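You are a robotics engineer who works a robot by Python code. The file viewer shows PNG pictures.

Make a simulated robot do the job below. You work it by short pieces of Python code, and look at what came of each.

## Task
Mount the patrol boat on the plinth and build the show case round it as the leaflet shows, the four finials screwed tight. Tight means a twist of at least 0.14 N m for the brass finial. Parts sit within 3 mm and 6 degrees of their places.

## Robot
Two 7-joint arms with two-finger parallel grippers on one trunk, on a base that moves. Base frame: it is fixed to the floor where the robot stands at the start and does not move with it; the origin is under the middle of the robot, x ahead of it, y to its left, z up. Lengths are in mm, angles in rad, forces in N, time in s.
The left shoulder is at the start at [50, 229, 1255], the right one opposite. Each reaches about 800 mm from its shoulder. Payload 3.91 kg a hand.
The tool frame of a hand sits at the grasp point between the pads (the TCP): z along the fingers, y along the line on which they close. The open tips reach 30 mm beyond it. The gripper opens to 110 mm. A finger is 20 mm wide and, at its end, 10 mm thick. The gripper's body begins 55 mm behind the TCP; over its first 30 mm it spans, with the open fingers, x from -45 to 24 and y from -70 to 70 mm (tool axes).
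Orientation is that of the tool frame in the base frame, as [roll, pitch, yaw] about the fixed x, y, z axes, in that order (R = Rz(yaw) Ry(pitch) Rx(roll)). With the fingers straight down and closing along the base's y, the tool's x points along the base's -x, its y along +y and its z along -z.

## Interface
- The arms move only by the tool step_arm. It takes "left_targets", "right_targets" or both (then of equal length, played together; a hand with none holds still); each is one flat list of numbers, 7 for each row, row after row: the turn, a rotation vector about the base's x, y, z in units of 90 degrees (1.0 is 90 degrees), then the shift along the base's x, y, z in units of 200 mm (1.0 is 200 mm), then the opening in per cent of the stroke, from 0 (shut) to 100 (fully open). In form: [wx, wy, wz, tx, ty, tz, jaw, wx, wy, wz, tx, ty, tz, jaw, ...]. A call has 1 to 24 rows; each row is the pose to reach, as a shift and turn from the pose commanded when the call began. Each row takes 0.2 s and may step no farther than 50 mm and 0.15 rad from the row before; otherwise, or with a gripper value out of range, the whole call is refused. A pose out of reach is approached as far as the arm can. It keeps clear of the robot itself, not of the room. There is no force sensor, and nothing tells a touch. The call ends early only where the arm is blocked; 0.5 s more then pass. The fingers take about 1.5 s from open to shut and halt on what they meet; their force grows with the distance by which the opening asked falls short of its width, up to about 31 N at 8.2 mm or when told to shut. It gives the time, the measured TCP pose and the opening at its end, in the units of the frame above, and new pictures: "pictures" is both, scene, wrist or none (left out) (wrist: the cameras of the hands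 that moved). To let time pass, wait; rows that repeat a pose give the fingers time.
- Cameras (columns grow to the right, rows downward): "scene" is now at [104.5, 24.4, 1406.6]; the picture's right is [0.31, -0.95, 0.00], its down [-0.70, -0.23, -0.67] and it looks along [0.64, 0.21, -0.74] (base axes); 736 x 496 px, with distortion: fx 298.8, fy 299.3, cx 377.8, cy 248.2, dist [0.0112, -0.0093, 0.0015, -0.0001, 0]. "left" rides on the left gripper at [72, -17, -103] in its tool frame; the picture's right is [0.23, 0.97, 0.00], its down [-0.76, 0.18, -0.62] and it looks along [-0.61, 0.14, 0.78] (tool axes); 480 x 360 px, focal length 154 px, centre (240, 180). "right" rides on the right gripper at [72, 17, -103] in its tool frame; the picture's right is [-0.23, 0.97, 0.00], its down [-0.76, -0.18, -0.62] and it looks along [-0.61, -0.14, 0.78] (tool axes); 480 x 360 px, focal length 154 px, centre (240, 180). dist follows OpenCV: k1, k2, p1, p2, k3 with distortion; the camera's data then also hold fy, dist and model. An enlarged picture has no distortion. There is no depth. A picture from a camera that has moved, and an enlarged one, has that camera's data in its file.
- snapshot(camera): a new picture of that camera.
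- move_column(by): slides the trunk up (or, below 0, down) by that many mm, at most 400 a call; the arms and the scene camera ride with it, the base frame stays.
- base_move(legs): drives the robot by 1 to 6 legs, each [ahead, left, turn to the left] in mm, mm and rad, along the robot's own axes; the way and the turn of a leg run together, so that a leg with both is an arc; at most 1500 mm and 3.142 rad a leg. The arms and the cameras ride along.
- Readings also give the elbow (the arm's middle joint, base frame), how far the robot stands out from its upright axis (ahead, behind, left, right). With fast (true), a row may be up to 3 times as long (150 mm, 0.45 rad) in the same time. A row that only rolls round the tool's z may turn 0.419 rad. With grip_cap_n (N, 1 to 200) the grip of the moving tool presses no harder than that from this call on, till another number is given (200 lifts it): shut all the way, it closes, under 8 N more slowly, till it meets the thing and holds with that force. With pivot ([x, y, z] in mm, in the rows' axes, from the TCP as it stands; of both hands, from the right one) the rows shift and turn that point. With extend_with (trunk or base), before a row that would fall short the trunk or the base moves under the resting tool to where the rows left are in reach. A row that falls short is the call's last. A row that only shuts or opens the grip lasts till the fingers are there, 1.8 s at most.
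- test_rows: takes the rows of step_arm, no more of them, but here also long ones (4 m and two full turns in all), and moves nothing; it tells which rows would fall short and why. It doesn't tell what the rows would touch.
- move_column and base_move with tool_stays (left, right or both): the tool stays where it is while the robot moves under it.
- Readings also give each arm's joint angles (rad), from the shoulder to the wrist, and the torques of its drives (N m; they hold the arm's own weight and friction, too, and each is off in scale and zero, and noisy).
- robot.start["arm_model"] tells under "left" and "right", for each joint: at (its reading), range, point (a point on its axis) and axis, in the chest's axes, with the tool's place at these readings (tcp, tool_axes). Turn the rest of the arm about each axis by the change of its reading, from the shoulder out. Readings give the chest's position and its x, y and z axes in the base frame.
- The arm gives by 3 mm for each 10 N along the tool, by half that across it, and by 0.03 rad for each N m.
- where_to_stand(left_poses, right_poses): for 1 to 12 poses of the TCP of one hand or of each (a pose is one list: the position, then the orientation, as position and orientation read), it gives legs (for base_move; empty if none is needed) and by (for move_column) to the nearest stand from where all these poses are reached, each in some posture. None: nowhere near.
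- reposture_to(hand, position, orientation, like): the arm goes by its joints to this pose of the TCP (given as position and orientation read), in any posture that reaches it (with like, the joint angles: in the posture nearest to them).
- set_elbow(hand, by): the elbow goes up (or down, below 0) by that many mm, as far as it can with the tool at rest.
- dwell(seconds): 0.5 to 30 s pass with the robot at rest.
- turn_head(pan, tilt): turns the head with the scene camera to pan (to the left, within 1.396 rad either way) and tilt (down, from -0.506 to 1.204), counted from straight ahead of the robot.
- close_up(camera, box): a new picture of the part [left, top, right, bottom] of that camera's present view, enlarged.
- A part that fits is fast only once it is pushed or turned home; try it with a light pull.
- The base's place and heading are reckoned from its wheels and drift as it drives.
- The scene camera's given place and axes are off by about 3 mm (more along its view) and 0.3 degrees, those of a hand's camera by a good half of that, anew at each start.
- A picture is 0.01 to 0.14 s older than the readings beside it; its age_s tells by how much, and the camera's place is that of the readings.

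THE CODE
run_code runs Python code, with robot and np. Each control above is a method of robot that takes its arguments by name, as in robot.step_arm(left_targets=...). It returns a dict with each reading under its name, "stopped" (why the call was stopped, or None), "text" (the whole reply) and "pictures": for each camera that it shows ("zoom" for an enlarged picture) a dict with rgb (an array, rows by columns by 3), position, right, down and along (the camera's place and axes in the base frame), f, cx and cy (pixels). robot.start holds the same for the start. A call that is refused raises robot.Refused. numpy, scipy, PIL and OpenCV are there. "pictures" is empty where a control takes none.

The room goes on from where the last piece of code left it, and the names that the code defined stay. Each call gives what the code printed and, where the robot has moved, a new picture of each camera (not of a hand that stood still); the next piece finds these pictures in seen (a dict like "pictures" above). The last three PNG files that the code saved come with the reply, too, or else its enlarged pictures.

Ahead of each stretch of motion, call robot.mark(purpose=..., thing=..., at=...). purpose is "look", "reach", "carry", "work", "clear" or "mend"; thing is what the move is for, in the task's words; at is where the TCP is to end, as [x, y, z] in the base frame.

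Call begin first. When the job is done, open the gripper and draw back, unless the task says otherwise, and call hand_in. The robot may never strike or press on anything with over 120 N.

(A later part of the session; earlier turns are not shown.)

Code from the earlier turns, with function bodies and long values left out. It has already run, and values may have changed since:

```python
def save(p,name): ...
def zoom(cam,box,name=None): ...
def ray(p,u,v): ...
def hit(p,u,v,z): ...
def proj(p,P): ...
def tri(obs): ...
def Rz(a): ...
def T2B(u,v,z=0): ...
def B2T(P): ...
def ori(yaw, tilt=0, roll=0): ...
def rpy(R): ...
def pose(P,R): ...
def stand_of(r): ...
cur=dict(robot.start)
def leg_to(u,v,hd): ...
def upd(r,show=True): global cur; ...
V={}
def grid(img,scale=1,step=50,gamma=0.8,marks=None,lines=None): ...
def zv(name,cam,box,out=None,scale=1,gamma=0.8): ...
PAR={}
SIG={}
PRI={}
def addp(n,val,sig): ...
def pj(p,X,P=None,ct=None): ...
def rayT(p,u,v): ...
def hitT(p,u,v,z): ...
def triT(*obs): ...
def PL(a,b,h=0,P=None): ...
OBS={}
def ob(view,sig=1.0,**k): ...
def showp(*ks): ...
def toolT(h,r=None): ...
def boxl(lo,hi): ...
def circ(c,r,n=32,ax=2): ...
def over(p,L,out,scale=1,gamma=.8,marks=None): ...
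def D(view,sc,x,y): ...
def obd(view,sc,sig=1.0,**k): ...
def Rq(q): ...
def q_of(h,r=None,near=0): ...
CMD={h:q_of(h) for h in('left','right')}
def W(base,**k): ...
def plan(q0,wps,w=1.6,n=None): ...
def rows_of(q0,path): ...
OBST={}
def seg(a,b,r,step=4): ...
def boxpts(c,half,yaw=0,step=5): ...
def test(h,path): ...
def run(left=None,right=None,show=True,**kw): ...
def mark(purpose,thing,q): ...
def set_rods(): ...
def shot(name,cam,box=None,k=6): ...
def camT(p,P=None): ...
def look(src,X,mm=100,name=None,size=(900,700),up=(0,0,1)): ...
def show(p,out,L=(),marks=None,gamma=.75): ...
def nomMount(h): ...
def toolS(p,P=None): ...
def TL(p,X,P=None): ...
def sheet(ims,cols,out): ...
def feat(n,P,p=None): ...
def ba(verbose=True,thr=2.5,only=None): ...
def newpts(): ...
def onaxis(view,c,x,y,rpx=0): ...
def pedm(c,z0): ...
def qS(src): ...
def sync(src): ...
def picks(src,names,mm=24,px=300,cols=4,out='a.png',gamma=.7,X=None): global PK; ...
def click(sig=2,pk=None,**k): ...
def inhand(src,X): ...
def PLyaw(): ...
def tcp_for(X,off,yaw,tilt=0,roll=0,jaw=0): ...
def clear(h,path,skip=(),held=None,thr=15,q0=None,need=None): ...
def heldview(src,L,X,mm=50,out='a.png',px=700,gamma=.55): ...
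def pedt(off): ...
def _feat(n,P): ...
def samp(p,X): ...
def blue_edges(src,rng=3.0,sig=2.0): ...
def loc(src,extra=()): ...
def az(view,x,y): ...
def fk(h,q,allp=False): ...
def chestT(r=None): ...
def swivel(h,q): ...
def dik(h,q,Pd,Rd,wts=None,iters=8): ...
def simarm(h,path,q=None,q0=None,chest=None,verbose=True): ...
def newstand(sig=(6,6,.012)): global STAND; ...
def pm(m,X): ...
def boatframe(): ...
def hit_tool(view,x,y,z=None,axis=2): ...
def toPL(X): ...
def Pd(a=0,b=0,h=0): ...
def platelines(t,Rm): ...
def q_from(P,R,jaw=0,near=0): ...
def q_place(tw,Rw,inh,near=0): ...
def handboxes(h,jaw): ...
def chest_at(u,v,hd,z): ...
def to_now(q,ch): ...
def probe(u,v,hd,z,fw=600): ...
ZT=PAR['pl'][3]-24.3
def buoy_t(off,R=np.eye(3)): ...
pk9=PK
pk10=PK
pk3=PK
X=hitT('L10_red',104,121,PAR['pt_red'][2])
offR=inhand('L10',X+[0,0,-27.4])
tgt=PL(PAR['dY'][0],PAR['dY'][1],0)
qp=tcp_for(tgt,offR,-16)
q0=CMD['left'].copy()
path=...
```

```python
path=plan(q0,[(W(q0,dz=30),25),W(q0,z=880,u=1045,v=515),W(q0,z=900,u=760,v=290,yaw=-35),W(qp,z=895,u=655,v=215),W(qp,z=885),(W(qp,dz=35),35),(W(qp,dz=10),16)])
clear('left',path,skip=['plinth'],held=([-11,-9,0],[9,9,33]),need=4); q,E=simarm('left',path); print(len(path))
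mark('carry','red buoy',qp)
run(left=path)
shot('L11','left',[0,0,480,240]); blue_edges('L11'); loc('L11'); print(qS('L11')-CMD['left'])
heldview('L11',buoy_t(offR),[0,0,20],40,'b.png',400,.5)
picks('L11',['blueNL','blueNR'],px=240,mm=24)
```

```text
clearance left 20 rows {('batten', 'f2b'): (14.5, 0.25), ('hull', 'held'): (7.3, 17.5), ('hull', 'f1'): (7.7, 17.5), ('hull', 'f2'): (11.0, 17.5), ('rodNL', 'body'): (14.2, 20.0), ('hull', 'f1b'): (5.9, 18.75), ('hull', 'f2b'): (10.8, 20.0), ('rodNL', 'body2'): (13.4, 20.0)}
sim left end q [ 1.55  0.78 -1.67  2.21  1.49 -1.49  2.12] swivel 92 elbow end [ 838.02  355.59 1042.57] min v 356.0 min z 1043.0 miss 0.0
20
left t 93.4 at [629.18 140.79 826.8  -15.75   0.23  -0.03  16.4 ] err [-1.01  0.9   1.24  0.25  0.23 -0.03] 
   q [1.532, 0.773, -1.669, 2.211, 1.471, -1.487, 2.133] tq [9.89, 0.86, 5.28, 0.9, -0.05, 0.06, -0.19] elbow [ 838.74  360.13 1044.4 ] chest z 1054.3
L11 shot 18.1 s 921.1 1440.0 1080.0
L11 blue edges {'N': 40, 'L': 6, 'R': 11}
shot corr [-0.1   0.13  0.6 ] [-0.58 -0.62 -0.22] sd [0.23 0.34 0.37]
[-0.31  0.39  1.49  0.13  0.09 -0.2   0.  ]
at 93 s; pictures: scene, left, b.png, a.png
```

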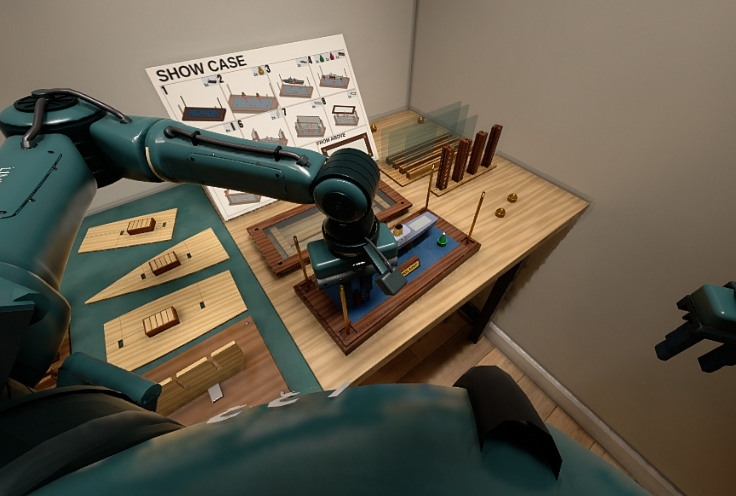

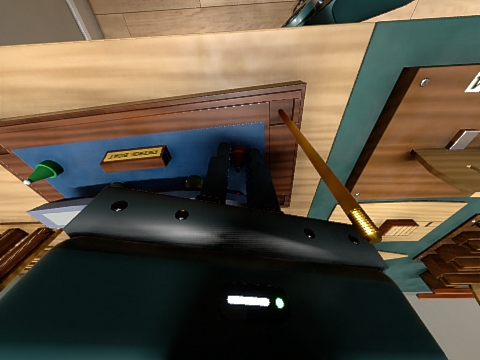

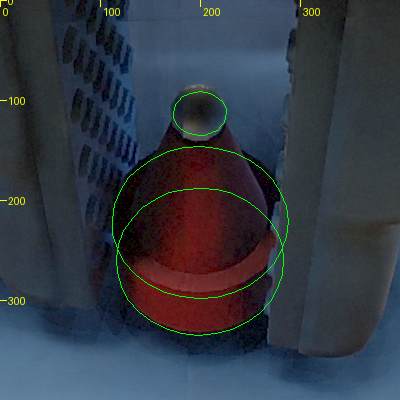

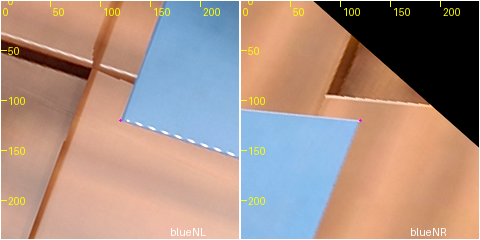

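```python
sync('L11'); mark('work','red buoy onto its peg',qp)
run(left=[W(qp,dz=7),W(qp,dz=5),W(qp,dz=2.5),W(qp,dz=0),W(qp,dz=-2),W(qp,dz=-3.2)])
shot('L12','left',[0,0,400,180]); blue_edges('L12'); loc('L12'); print('foot',TL('L12',offR)-tgt)
show(look('S4',[792,-300,820],190,'poS4',(1100,900)),'a.png',gamma=.6)
show(look('R1',[792,-300,840],130,'poR1',(900,1000)),'b.png',gamma=.55)
show(look('S3',[792,-300,840],260,'poS3',(1100,800)),'c.png',gamma=.55)
```

```text
sync left seen [629.88 140.28 827.05 -15.87   0.09  -0.2    0.  ] minus cmd [-0.31  0.39  1.49  0.13  0.09 -0.2 ]
left t 94.6 at [629.05 139.3  815.8  -15.75   0.23   0.32  16.4 ] err [-1.15 -0.58  3.44  0.25  0.23  0.32] 
   q [1.508, 0.763, -1.686, 2.196, 1.442, -1.477, 2.131] tq [7.92, 0.99, 3.9, 0.36, -0.76, 0.17, -0.22] elbow [ 837.39  356.46 1040.  ] chest z 1054.5
L12 shot 10.0 s 921.1 1440.0 1080.0
L12 blue edges {'N': 39, 'L': 5, 'R': 4}
shot corr [ 0.16 -0.66 -0.19] [-0.97  0.04  0.32] sd [0.23 0.33 0.37]
foot [-0.06 -0.08 -0.72]
at 95 s; pictures: scene, left, a.png, b.png, c.png
```

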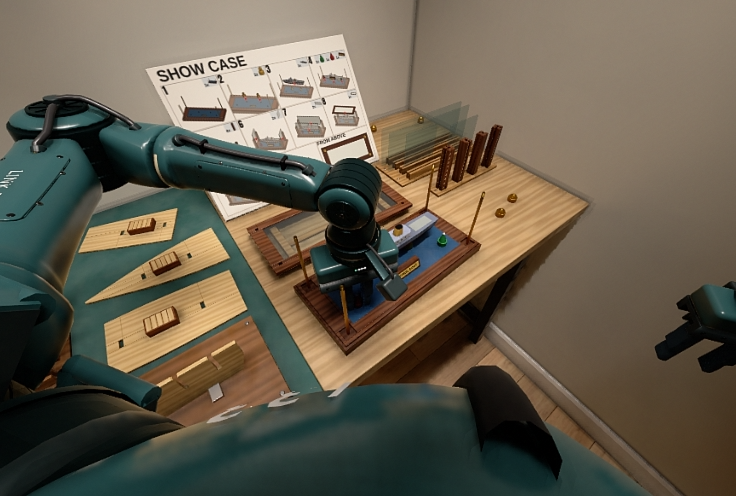

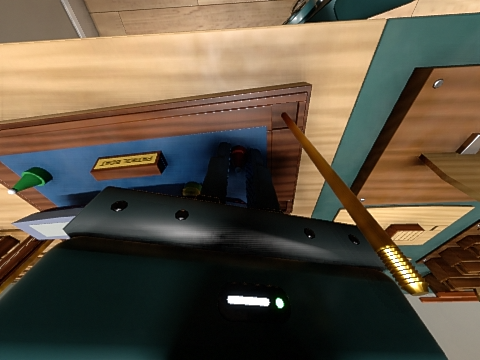

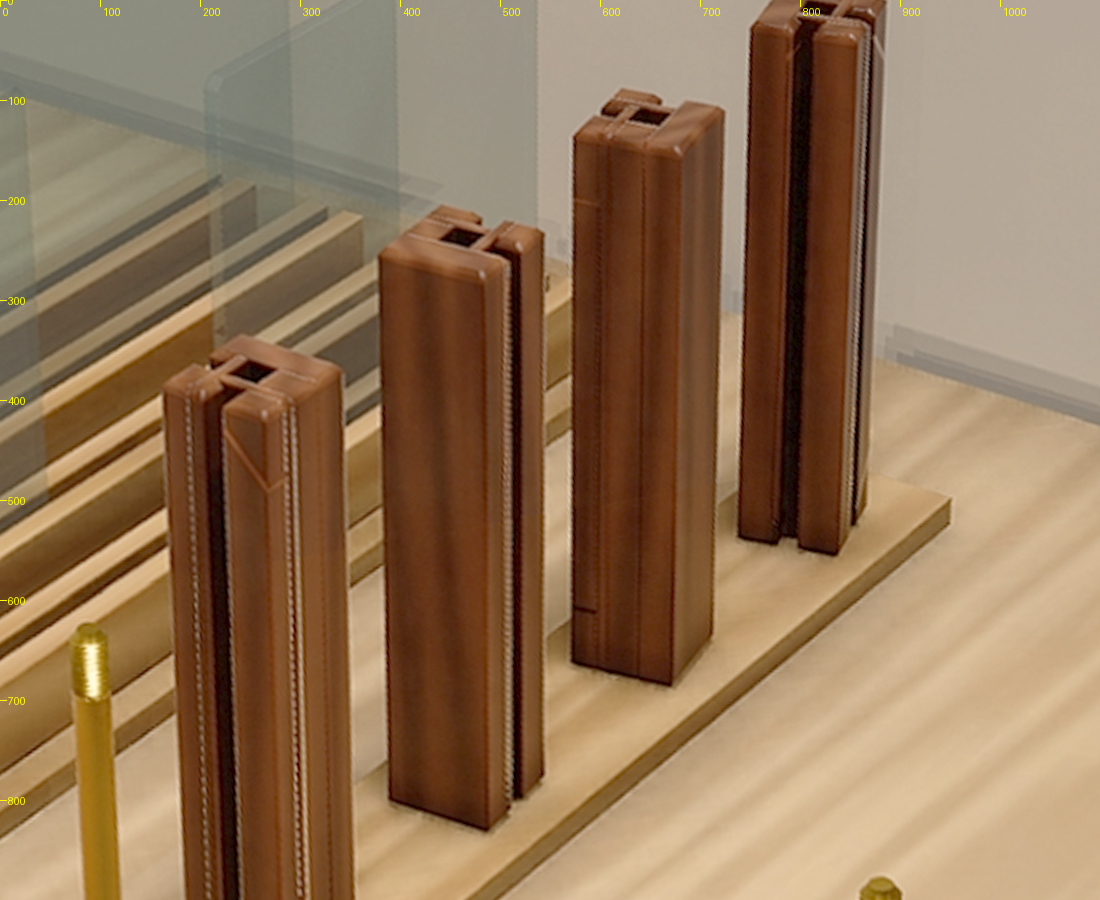

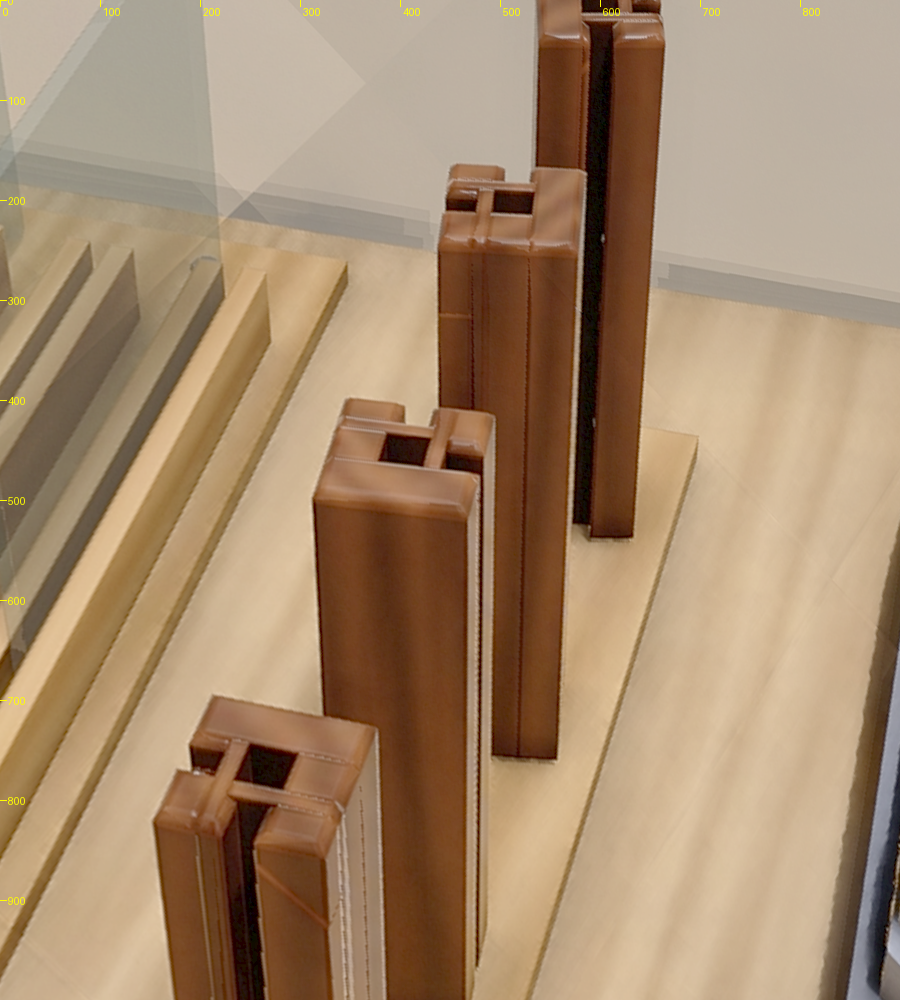

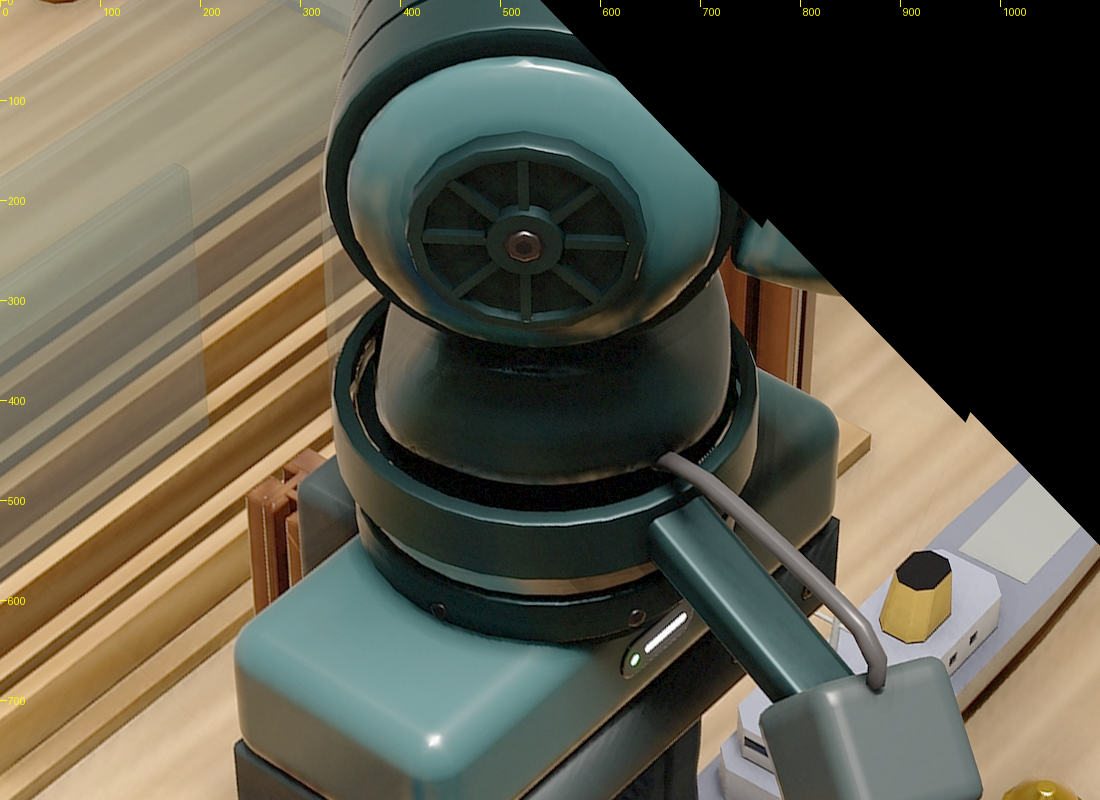

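```python
for i,v in enumerate((-215,-272,-328,-385),1): addp('po%d'%i,[792,v,0],[30,30,.2])
addp('poD',[10,3.1,764,868],[2,1,5,15])
_feat2=_feat
def PO(i,a,b,z,P=None):
    q=(P or PAR)['po%d'%i]; return Rz(q[2])@np.array([a,b,z],float)+[q[0],q[1],0]
def _feat(n,P):
    if n[0]=='P' and n[1].isdigit():
        d=P['poD']; sa=1 if n[3]=='F' else -1; sb=1 if n[4]=='L' else -1
        return PO(int(n[1]),sa*d[1],sb*d[1],d[3],P) if n[2]=='h' else PO(int(n[1]),sa*d[0],sb*d[0],d[2],P)
    return _feat2(n,P)
ob('poR1',2,P2hFR=(386,434),P2hNR=(431,437),P2hNL=(423,467),P2hFL=(379,463),P3hFR=(495,190),P3hNR=(535,192),P3hNL=(531,214),P3hFL=(491,212),P1hFR=(251,745),P1hNR=(299,753),P1hNL=(285,790),P1hFL=(237,782),P3bNL=(557,759),P4bNL=(633,537))
ob('poS4',2,P1hFR=(249,360),P1hNR=(276,367),P1hNL=(257,386),P1hFL=(229,378),P2hFR=(458,227),P2hNR=(484,233),P2hNL=(466,248),P2hFL=(441,242),P3hFR=(645,107),P3hNR=(669,112),P3hNL=(654,126),P3hFL=(630,120),P2bFL=(390,799),P2bNL=(488,830),P2bNR=(544,776),P3bFL=(572,662),P3bNL=(672,686),P3bNR=(713,635),P4bFL=(738,538),P4bNL=(837,555),P4bNR=(866,513))
obd('s1d',1.5,1.5,P1bFL=(187,352),P1bNL=(196,426),P1bNR=(286,450),P2bFL=(439,424),P2bNL=(459,503),P2bNR=(553,521),P3bFL=(699,500),P3bNL=(733,584),P3bNR=(828,595))
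ba(); showp('po1','po2','po3','po4','poD')
def postlines(i): 
    d=PAR['poD']; return [np.array([PO(i,*x) for x in l]) for l in boxl([-d[0],-d[0],d[2]],[d[0],d[0],d[3]])]
ims=[]
for s in('R11','R2'):
    p=look(s,[792,-320,815],210,size=(600,600)); ims.append(grid(p['rgb'],1,100,.55,lines=[pj(p,l) for i in(1,2,3,4) for l in postlines(i)]))
sheet(ims,2,'a.png')
show(look('S4',[915,-295,820],330,'paS4',(1200,900)),'b.png',gamma=.9)
show(look('R1',[915,-330,820],260,'paR1',(900,900)),'c.png',gamma=.9)
```

```text
res zs cornNL [-0.51  7.93]
res s1a blueNL [-2.76  0.37]
res poS4 P4bNR [ 0.75 -5.39]
po1 [ 789.9261 -216.0848    0.0351] +- [0.422 0.46  0.018]
po2 [ 790.2835 -272.1767    0.0901] +- [0.454 0.533 0.014]
po3 [ 790.4575 -328.1791    0.1705] +- [0.485 0.594 0.013]
po4 [ 790.3459 -383.7018    0.2476] +- [0.576 0.747 0.022]
poD [  9.7794   2.7632 766.2528 873.0872] +- [0.075 0.05  0.622 0.543]
at 95 s; pictures: a.png, b.png, c.png
```

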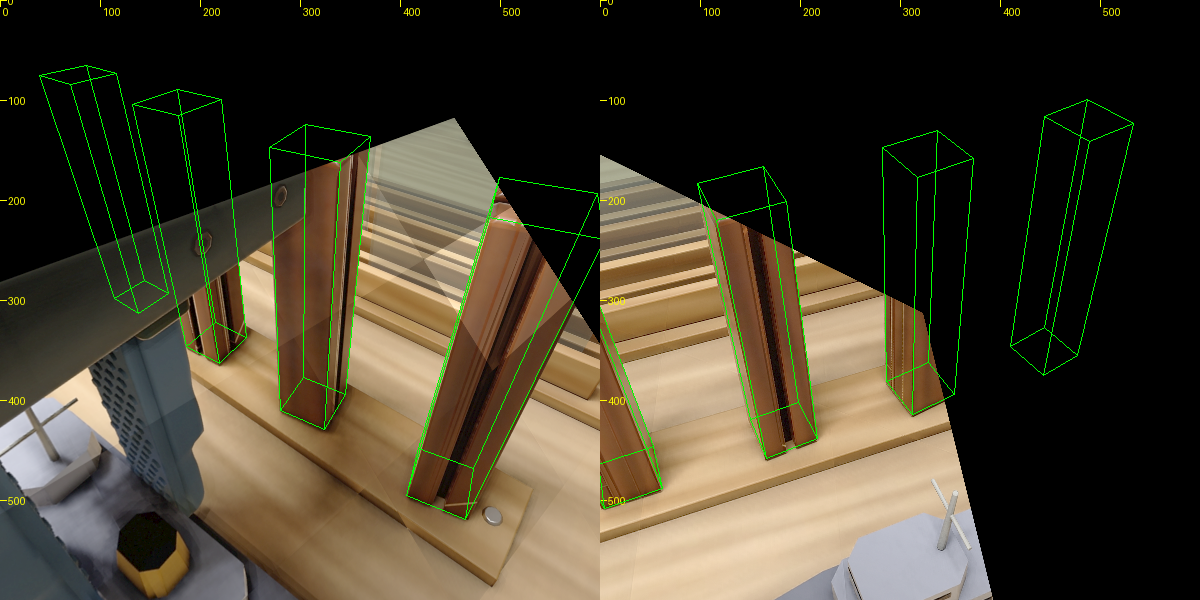

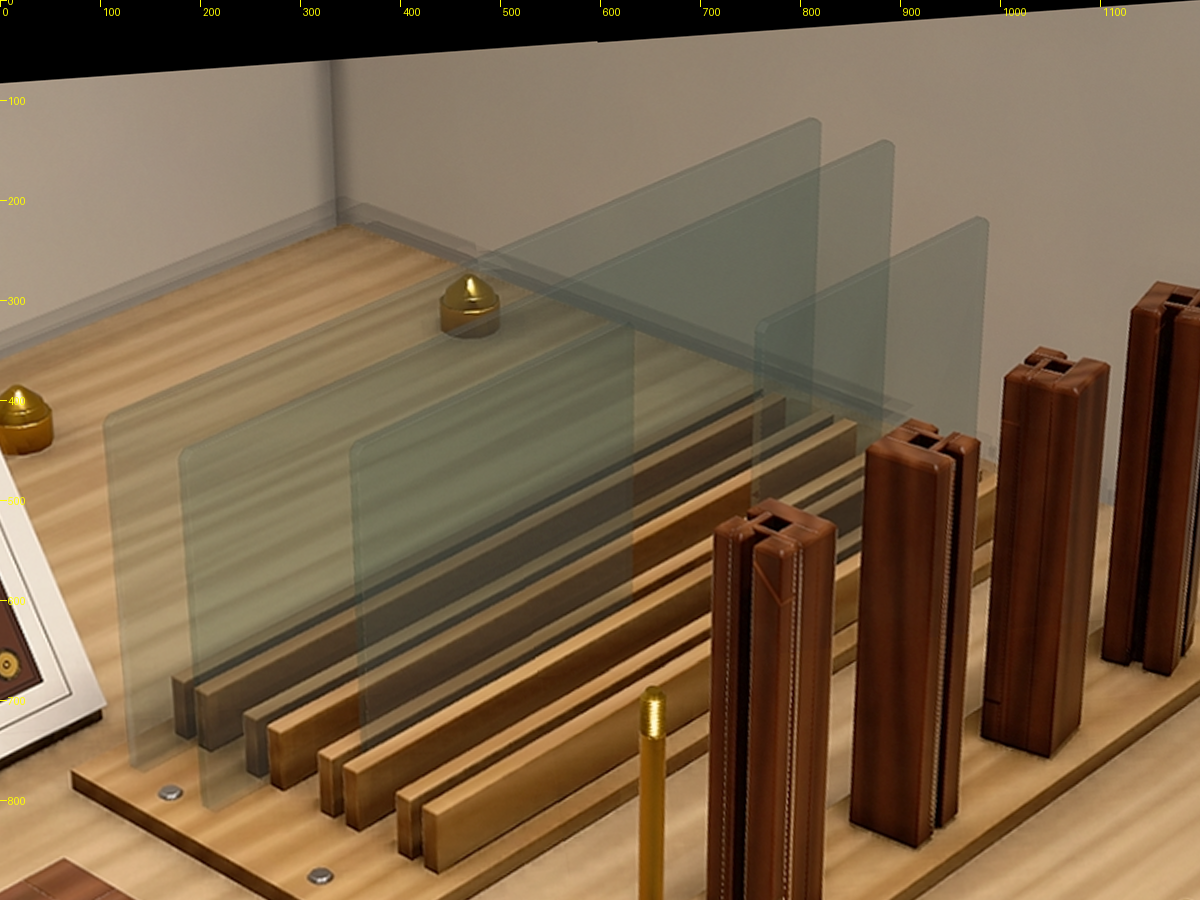

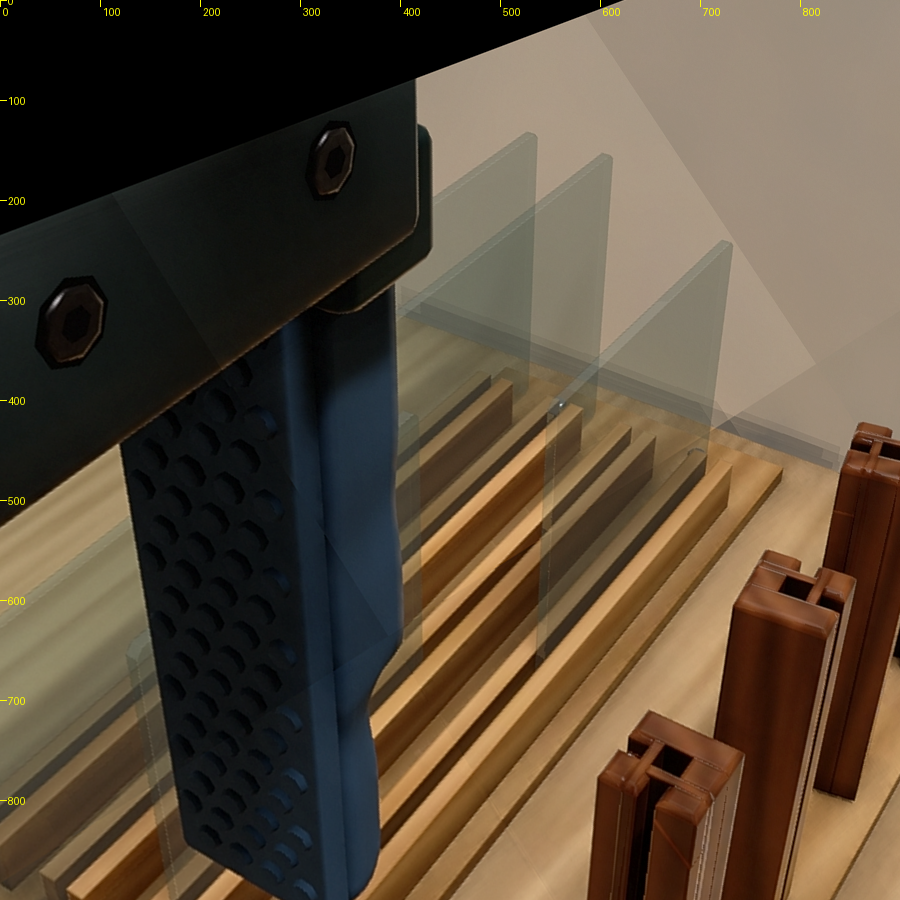

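```python
del OBS[('poS4','P4bNR')]
ob('paS4',2.5,gDL=(103,420),gDR=(819,115),gCL=(178,455),gCR=(892,138),gBL=(349,447),gBR=(633,320),gAL=(755,322),gAR=(987,214),fin3=(19,388),fin4=(470,277))
ob('paR1',2.5,gDR=(533,130),gCR=(608,152),gAR=(728,239),gAL=(548,405),gBR=(414,410),gBL=(130,645))
ob('S2a',2,gDL=(148,408),gDR=(645,160),gCL=(184,443),gCR=(685,185),gBL=(284,447),gBR=(479,344),gAL=(555,358))
newpts(); ba(); showp(*['pt_g'+a+b for a in'ABCD' for b in'LR'],'pt_fin3','pt_fin4')
print('bottom D',onaxis('paS4',PAR['pt_gDL'],129,772),'C',onaxis('paS4',PAR['pt_gCL'],201,812))
lid=look('S4',[850,30,780],420,'lidS4',(1200,800)); show(lid,'a.png')
show(look('R12',[850,10,780],400,'lidR12',(1100,700)),'b.png')
show(look('R1',[850,30,780],400,'lidR1',(1200,600),up=(1,0,0)),'c.png')
```

```text
res zs cornNL [-0.44  7.99]
res s1a blueNL [-2.75  0.38]
pt_gAL [ 869.5588 -305.744   868.3764] +- [1.511 1.96  1.593]
pt_gAR [ 869.5178 -407.8461  867.6199] +- [2.113 3.718 2.108]
pt_gBL [ 898.3045 -186.7718  866.9909] +- [1.618 1.356 1.608]
pt_gBR [ 897.1385 -287.6262  867.0091] +- [1.77  2.017 1.718]
pt_gCL [ 926.5838 -156.1756  866.637 ] +- [2.433 1.799 1.894]
pt_gCR [ 925.5391 -436.8175  868.0966] +- [2.011 2.799 1.744]
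pt_gDL [ 955.1351 -156.6831  866.4009] +- [2.624 1.851 1.944]
pt_gDR [ 952.9798 -436.057   868.7044] +- [2.282 2.976 1.848]
pt_fin3 [1136.4388 -265.1426  778.4463] +- [2.92  1.814 2.129]
pt_fin4 [1091.0935 -423.4205  778.9862] +- [2.76  2.329 2.157]
bottom D (np.float64(763.89), np.float64(0.0), 0.57) C (np.float64(764.29), np.float64(0.0), 0.33)
at 95 s; pictures: a.png, b.png, c.png
```

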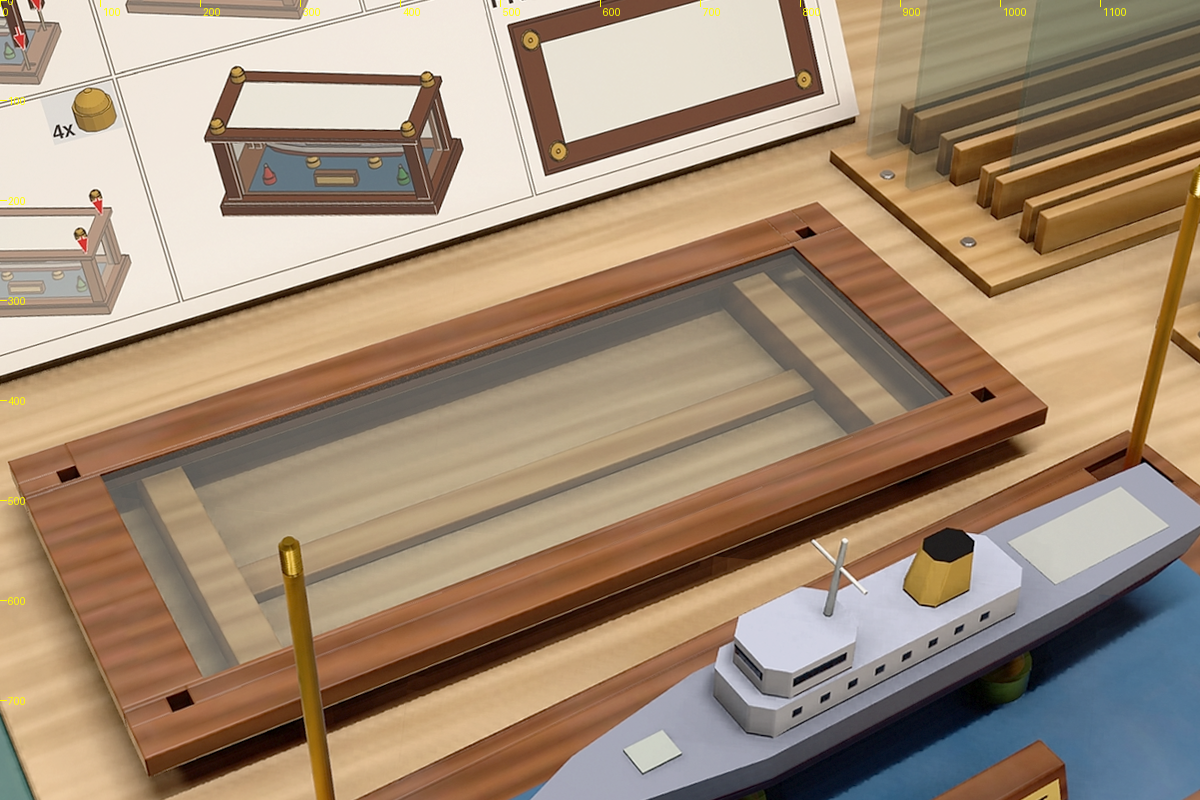

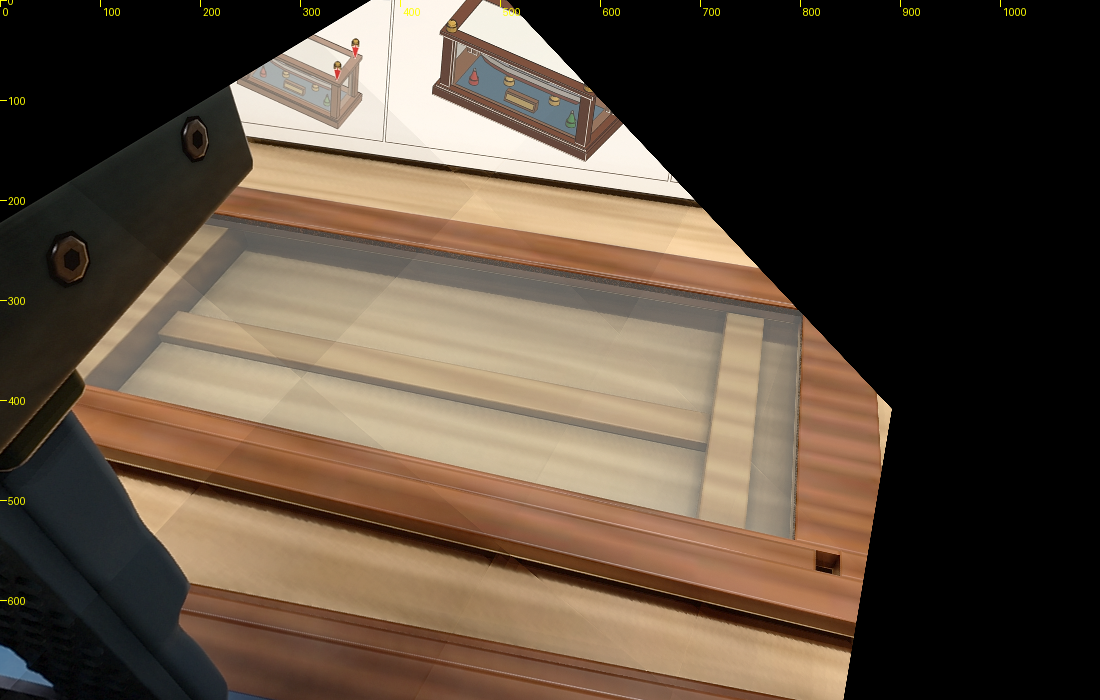

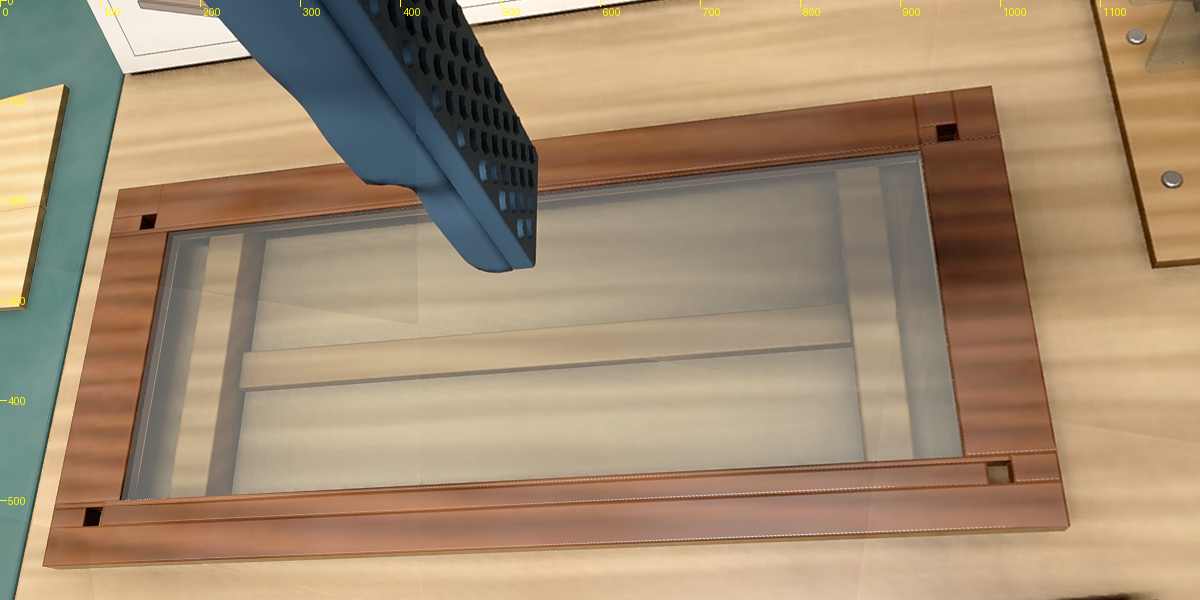

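```python
def ik_sw(h,q6,ch,qinit):
    oc,Rc=ch; return dik(h,qinit,Rc.T@(q6[:3]-oc),Rc.T@Rq(q6),iters=40)
def RodP(c,z): X=feat('rod'+c,PAR); return [X[0],X[1],z]
jobs=[]
for i,c in((2,'FL'),(3,'NL'),(4,'FR'),(1,'NR')):
    po=PAR['po%d'%i]; g=np.array([po[0],po[1],858,np.degrees(po[2]),0,0,0]); t=np.array([*RodP(c,871),4,0,0,0])
    jobs.append(('post'+c,[W(g,z=960),g,W(g,z=1005),W(t,z=1005),t,W(t,z=950)]))
for n,g,t in(('B',[897.7,-237,877,-90],[*PL(0,146,0)[:2],893,4]),('A',[869.5,-357,877,-90],[*PL(0,-146,0)[:2],893,4]),('C',[926,-296,877,90],[*PL(-56,0,0)[:2],893,94]),('D',[954,-296,877,90],[*PL(56,0,0)[:2],893,94])):
    g=np.array(g+[0,0,0.]);t=np.array(t+[0,0,0.]); jobs.append(('pane'+n,[W(g,z=950),g,W(g,z=1028),W(t,z=1028),t,W(t,z=960)]))
def trystand(u,v,hd,z,jobs,h='right',q=None,prev=None):
    ch=chest_at(u,v,hd,z); q=np.array([.66,1.08,-.6,1.99,1.26,-1.82,.67]) if q is None else q; prev=jobs[0][1][0]; q,_=ik_sw(h,prev,ch,q); out=[]
    for n,wp in jobs:
        p_=plan(prev,wp,w=.01); oc,Rc=ch; E=[];Q=[];miss=0
        for x in p_:
            q,e=dik(h,q,Rc.T@(x[:3]-oc),Rc.T@Rq(x)); miss=max(miss,e); E.append(Rc@fk(h,q,True)[2][3]+oc);Q.append(q)
        E=np.array(E);Q=np.array(Q); prev=wp[-1]
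        out.append(f"{n}: miss {miss:.0f} elbv {E[:,1].min():.0f} elbz {E[:,2].min():.0f} q4 {Q[:,3].min():.2f}-{Q[:,3].max():.2f} q6 {Q[:,5].min():.2f} q7 {Q[:,6].min():.1f},{Q[:,6].max():.1f}")
    print((u,v,hd,z)); print('  '+'\n  '.join(out))
trystand(330,130,8,1180,jobs); trystand(325,110,15,1180,jobs); trystand(360,140,0,1160,jobs)
```

```text
(330, 130, 8, 1180)
  postFL: miss 0 elbv -376 elbz 1022 q4 1.68-2.08 q6 -2.01 q7 0.3,1.5
  postNL: miss 0 elbv -388 elbz 1018 q4 1.54-2.35 q6 -2.00 q7 0.1,2.0
  postFR: miss 0 elbv -392 elbz 1049 q4 1.36-2.36 q6 -1.90 q7 -0.2,1.8
  postNR: miss 18 elbv -387 elbz 1122 q4 1.77-2.51 q6 -1.72 q7 0.6,1.2
  paneB: miss 0 elbv -385 elbz 1190 q4 1.23-2.48 q6 -1.47 q7 1.2,1.9
  paneA: miss 0 elbv -382 elbz 1194 q4 1.09-2.38 q6 -1.59 q7 1.1,1.9
  paneC: miss 0 elbv -371 elbz 1180 q4 0.90-2.49 q6 -1.46 q7 -1.5,0.9
  paneD: miss 0 elbv -335 elbz 1177 q4 0.66-2.43 q6 -1.46 q7 -1.6,0.0
(325, 110, 15, 1180)
  postFL: miss 0 elbv -393 elbz 1022 q4 1.78-2.15 q6 -2.01 q7 0.4,1.6
  postNL: miss 0 elbv -399 elbz 1018 q4 1.65-2.41 q6 -2.01 q7 0.1,2.0
  postFR: miss 0 elbv -401 elbz 1048 q4 1.48-2.43 q6 -1.91 q7 -0.2,1.9
  postNR: miss 41 elbv -397 elbz 1149 q4 1.87-2.51 q6 -1.64 q7 0.6,1.3
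  paneB: miss 12 elbv -395 elbz 1165 q4 1.36-2.51 q6 -1.50 q7 1.3,2.0
  paneA: miss 0 elbv -394 elbz 1168 q4 1.24-2.46 q6 -1.74 q7 1.2,1.9
  paneC: miss 7 elbv -384 elbz 1196 q4 1.07-2.51 q6 -1.48 q7 -1.5,0.9
  paneD: miss 0 elbv -359 elbz 1186 q4 0.89-2.49 q6 -1.48 q7 -1.5,0.1
(360, 140, 0, 1160)
  postFL: miss 0 elbv -366 elbz 1019 q4 1.69-2.07 q6 -2.01 q7 0.3,1.6
  postNL: miss 0 elbv -384 elbz 1027 q4 1.56-2.34 q6 -1.96 q7 0.1,2.0
  postFR: miss 0 elbv -390 elbz 1059 q4 1.38-2.37 q6 -1.86 q7 -0.2,1.9
  postNR: miss 16 elbv -385 elbz 1099 q4 1.79-2.51 q6 -1.78 q7 0.6,1.2
  paneB: miss 0 elbv -383 elbz 1176 q4 1.25-2.48 q6 -1.50 q7 1.2,1.9
  paneA: miss 0 elbv -378 elbz 1178 q4 1.11-2.37 q6 -1.57 q7 1.1,1.8
  paneC: miss 0 elbv -369 elbz 1161 q4 0.91-2.49 q6 -1.52 q7 -1.5,0.8
  paneD: miss 0 elbv -336 elbz 1161 q4 0.67-2.44 q6 -1.52 q7 -1.6,-0.0
at 95 s; pictures: none, as the robot has not moved
```

```python
trystand(300,165,0,1055,jobs[:4]); trystand(300,165,0,1150,jobs[:4]); trystand(362,150,0,1055,jobs[4:]); trystand(350,130,0,1100,jobs[4:])
```

```text
(300, 165, 0, 1055)
  postFL: miss 0 elbv -327 elbz 1002 q4 1.31-1.74 q6 -2.01 q7 0.2,1.4
  postNL: miss 0 elbv -338 elbz 1033 q4 1.19-2.06 q6 -2.01 q7 -0.1,1.8
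  postFR: miss 0 elbv -346 elbz 1026 q4 0.96-2.14 q6 -2.00 q7 -0.4,1.7
  postNR: miss 0 elbv -357 elbz 1031 q4 1.43-2.35 q6 -2.00 q7 0.4,1.0
(300, 165, 0, 1150)
  postFL: miss 0 elbv -314 elbz 1017 q4 1.38-1.84 q6 -2.01 q7 0.1,1.4
  postNL: miss 0 elbv -338 elbz 1015 q4 1.22-2.16 q6 -1.99 q7 -0.1,1.7
  postFR: miss 0 elbv -348 elbz 1048 q4 0.99-2.19 q6 -1.90 q7 -0.4,1.6
  postNR: miss 0 elbv -355 elbz 1072 q4 1.49-2.35 q6 -1.86 q7 0.4,1.0
(362, 150, 0, 1055)
  paneB: miss 0 elbv -303 elbz 996 q4 1.13-2.01 q6 -2.01 q7 1.8,1.9
  paneA: miss 0 elbv -366 elbz 1043 q4 0.98-2.36 q6 -2.01 q7 1.0,1.9
  paneC: miss 0 elbv -364 elbz 1048 q4 0.81-2.50 q6 -2.00 q7 -1.6,0.8
  paneD: miss 0 elbv -339 elbz 1059 q4 0.34-2.39 q6 -1.97 q7 -1.8,-0.0
(350, 130, 0, 1100)
  paneB: miss 0 elbv -311 elbz 1000 q4 1.17-1.93 q6 -2.01 q7 1.7,1.9
  paneA: miss 0 elbv -376 elbz 1053 q4 1.06-2.34 q6 -1.99 q7 1.1,1.9
  paneC: miss 0 elbv -371 elbz 1039 q4 0.86-2.44 q6 -2.01 q7 -1.5,0.9
  paneD: miss 0 elbv -345 elbz 1034 q4 0.49-2.37 q6 -2.00 q7 -1.7,0.0
at 95 s; pictures: none, as the robot has not moved
```

```python
OBST['red']=seg(PL(-26,104,3),PL(-26,104,22),8)
OBST.pop('posts'); OBST.pop('panes')
for i in(1,2,3,4): OBST['post%d'%i]=boxpts(PO(i,0,0,819.5),[10,10,53.5],PAR['po%d'%i][2],4)
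for n in'ABCD':
    a,b=PAR['pt_g%sL'%n],PAR['pt_g%sR'%n]; OBST['pane'+n]=boxpts([(a[0]+b[0])/2,(a[1]+b[1])/2,816],[1.5,abs(a[1]-b[1])/2,52],0,4)
chA=chest_at(300,165,0,1054.5)
q0=CMD['left'].copy(); q1=W(q0,dz=3.2,jaw=27)
qLp=to_now(np.array([700,465,965,10,0,0,27.]),chA); qRp=to_now(np.array([775,-215,962,2,0,0,36.]),chA); print(qLp,qRp)
pl_=plan(q1,[(W(q1,dz=35),25),W(q1,z=900),W(q1,z=955,d=[15,0,0]),qLp]); clear('left',pl_,skip=['plinth','red'],q0=q1,need=4); simarm('left',pl_)
pl_=np.vstack([W(q0,dz=2.7),q1,pl_]); pr=plan(CMD['right'],[qRp],n=len(pl_)); clear('right',pr); simarm('right',pr)
mark('clear','red buoy',qLp)
run(left=pl_,right=pr)
mark('reach','corner post',[775,-215,962])
r=upd(robot.base_move(legs=[leg_to(300,165,0)]))
```

```text
[793.7  183.55 965.   -45.27   0.     0.    27.  ] [ 277.59 -265.51  962.    -53.27    0.      0.     36.  ]
clearance left 10 rows {('rodNL', 'body'): (14.2, 2.0), ('rodNL', 'body2'): (12.2, 0.5), ('hull', 'f1'): (5.2, 2.25), ('hull', 'f1b'): (4.3, 1.5)}
sim left end q [ 1.74  1.14 -1.44  1.96  1.75 -1.81  1.02] swivel 84 elbow end [ 842.71  470.97 1081.48] min v 357.0 min z 1041.0 miss 0.0
clearance right 12 rows {}
sim right end q [ 1.35  1.02 -0.94  1.55  1.44 -2.01  0.43] swivel 67 elbow end [  47.83 -116.74 1027.68] min v -117.0 min z 941.0 miss 0.0
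left t 97.5 at [793.62 181.87 964.7  -45.16  -0.06   0.44  26.5 ] err [-0.08 -1.68 -0.3   0.11 -0.06  0.44] 
   q [1.716, 1.129, -1.426, 1.96, 1.735, -1.81, 1.031] tq [9.69, -1.19, 5.44, 0.13, -0.11, -0.13, -0.12] elbow [ 842.09  470.01 1080.4 ] chest z 1058.3
right t 97.5 at [ 275.74 -265.84  961.4   -53.35   -0.06   -0.03   36.7 ] err [-1.85 -0.33 -0.6  -0.09 -0.06 -0.03] 
   q [1.456, 1.07, -1.11, 1.557, 1.508, -1.93, 0.429] tq [12.94, 2.54, 5.14, 0.57, -0.3, -0.06, -0.2] elbow [  38.03 -113.43 1048.5 ] chest z 1058.3
t 100.4 stopped None
left T [709.05 453.06 964.1 ] rpy [3.132, -0.001, -2.551] w 26.5 q [1.717, 1.129, -1.424, 1.963, 1.735, -1.812, 1.035] elbT [ 508.59  662.85 1080.9 ]
right T [ 770.12 -227.21  961.2 ] rpy [-3.141, -0.001, -2.697] w 36.7 q [1.456, 1.07, -1.11, 1.557, 1.508, -1.932, 0.431] elbT [ 506.86 -332.58 1047.8 ]
base T [301.31 164.94] -0.82 chest z 1058.2
at 100 s; pictures: scene, right, left
```

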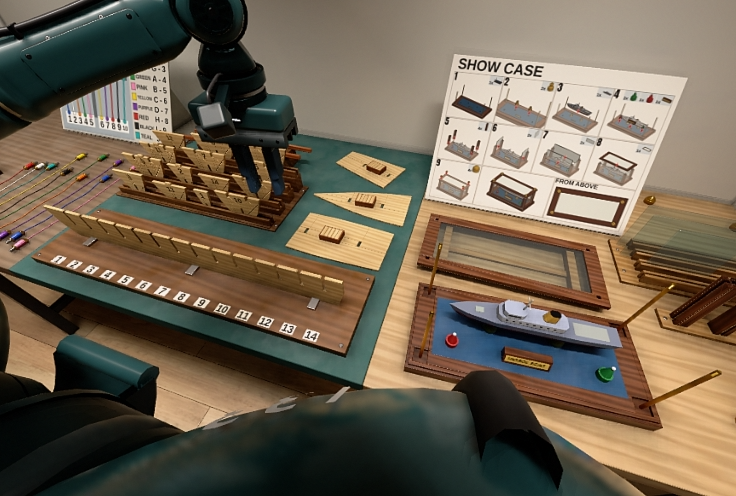

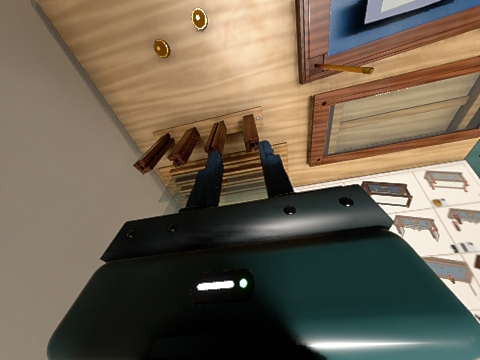

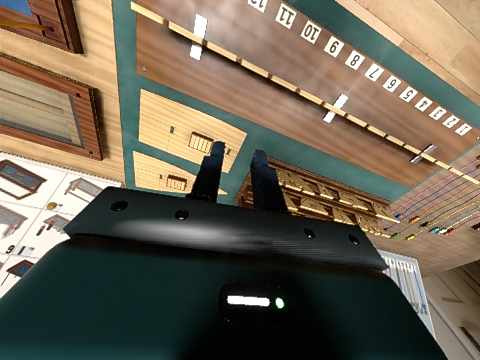

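```python
r=upd(robot.move_column(by=130,tool_stays='both'),False); print(r['stopped'],cur['chest position'],cur['right_joint angles'])
upd(robot.turn_head(pan=-0.45,tilt=0.85),False)
newstand((8,8,.015))
shot('R20','right'); shot('S5','scene',[130,150,560,400])
picks('R20',['fin1','fin2','blueFR','rodFR','P1hNL','P2hNL','P3hNL','P4hNL'],px=240,mm=36)
```

```text
None [205.8, 275.9, 1188.3] [1.197, 1.108, -1.187, 1.595, 1.408, -1.623, 0.421]
R20 shot 15.8 s 921.1 1440.0 1080.0
S5 shot 31.0 s 1792.8000000000002 2358.0 1638.0
at 105 s; pictures: scene, a.png
```

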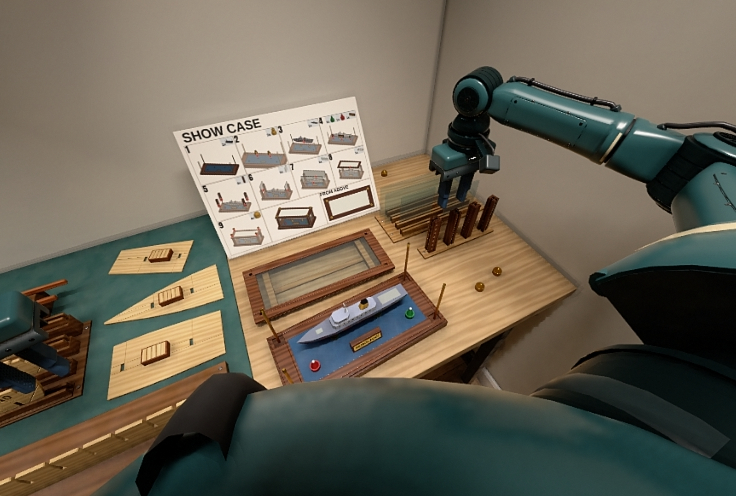

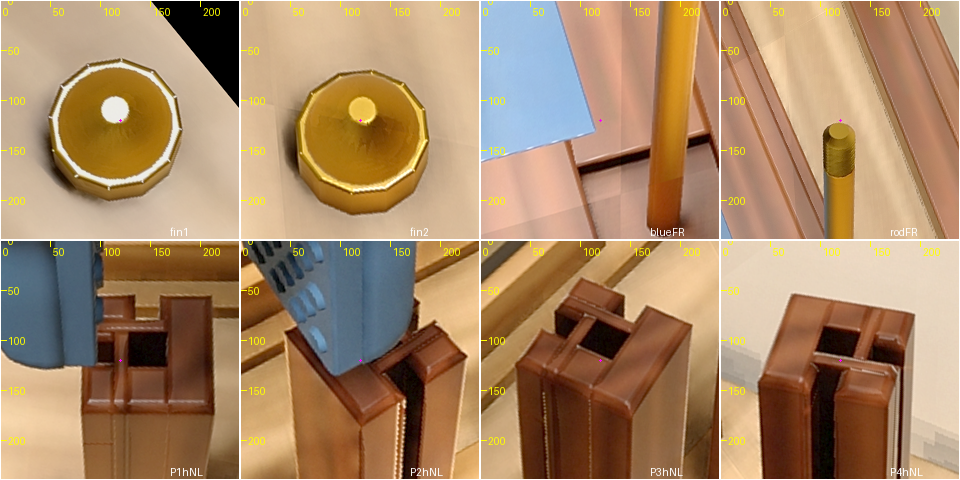

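```python
def tile(n,sig=2,pk=None,**k):
    src,names,px,cols=pk or PK; i=names.index(n)
    for m_,(x,y) in k.items(): OBS[(f'{src}_{n}',m_)]=(np.array([x-px*(i%cols),y-px*(i//cols)],float),sig)
click(1.5,fin1=(115,110),fin2=(362,110),blueFR=(595,131),rodFR=(839,131))
tile('P1hNL',P1hNL=(129,366),P1hNR=(167,367),P1hFR=(166,333),P1hFL=(130,333))
tile('P3hNL',P3hNL=(611,363),P3hFL=(575,346),P3hNR=(629,334),P3hFR=(593,318))
tile('P4hNL',P4hNL=(854,357),P4hFL=(817,352),P4hFR=(825,325),P4hNR=(861,330))
ba(False); blue_edges('R20'); blue_edges('S5',5,1.5); ba(); showp('st6','po1','po2','po3','po4','poD','dR','pl'); sync('R20')
set_rods()
def postgrip(i,jaw=34): po=PAR['po%d'%i]; return np.array([po[0],po[1],PAR['poD'][3]-15,np.degrees(po[2]),0,0,jaw])
qg=postgrip(1)
path=plan(CMD['right'],[W(qg,z=925),(W(qg,z=895),30),(qg,25)]); clear('right',path,skip=['post1'],need=5)
mark('reach','first corner post',qg)
run(right=path)
shot('R21','right',[80,0,480,240])
p=look('R21',PO(1,0,0,820),130,'hv',(800,900)); show(p,'a.png',postlines(1)+postlines(2),gamma=.55)
```

```text
R20 blue edges {'F': 27, 'R': 11}
S5 blue edges {'N': 37, 'F': 10, 'L': 18, 'R': 20}
res zs cornNL [-0.43  7.99]
res s1a blueNL [-2.75  0.4 ]
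st6 [ 0.0694 -0.5716 -0.0024] +- [0.775 0.775 0.002]
po1 [ 789.8537 -216.0418    0.0288] +- [0.397 0.401 0.016]
po2 [ 790.209  -272.1017    0.0907] +- [0.432 0.468 0.014]
po3 [ 790.3818 -327.988     0.1764] +- [0.459 0.507 0.013]
po4 [ 790.3501 -384.3201    0.2478] +- [0.514 0.597 0.022]
poD [  9.8132   2.8148 766.2567 873.1112] +- [0.076 0.041 0.558 0.502]
dR [ 56.0142 145.8754 120.7737] +- [0.111 0.145 0.202]
pl [663.0704  37.9949   0.0677 783.4523] +- [0.327 0.303 0.001 0.45 ]
sync right seen [ 769.08 -228.75  961.89    0.91   -0.11    0.02   36.  ] minus cmd [ 0.11  1.24  0.89  0.17 -0.05  0.06]
clearance right 6 rows {('post2', 'f2b'): (13.6, 6.0)}
right t 106.3 at [ 788.78 -217.56  857.8     1.19   -0.29    0.03   34.1 ] err [-1.07 -1.52 -0.31 -0.45 -0.29  0.03] 
   q [1.042, 0.974, -1.236, 1.419, 1.302, -1.421, 0.377] tq [13.26, 6.67, 4.97, 1.92, -0.33, 0.05, -0.21] elbow [ 513.01 -312.41 1099.7 ] chest z 1188.3
R21 shot 20.5 s 921.1 1440.0 1080.0
at 106 s; pictures: scene, right, a.png
```

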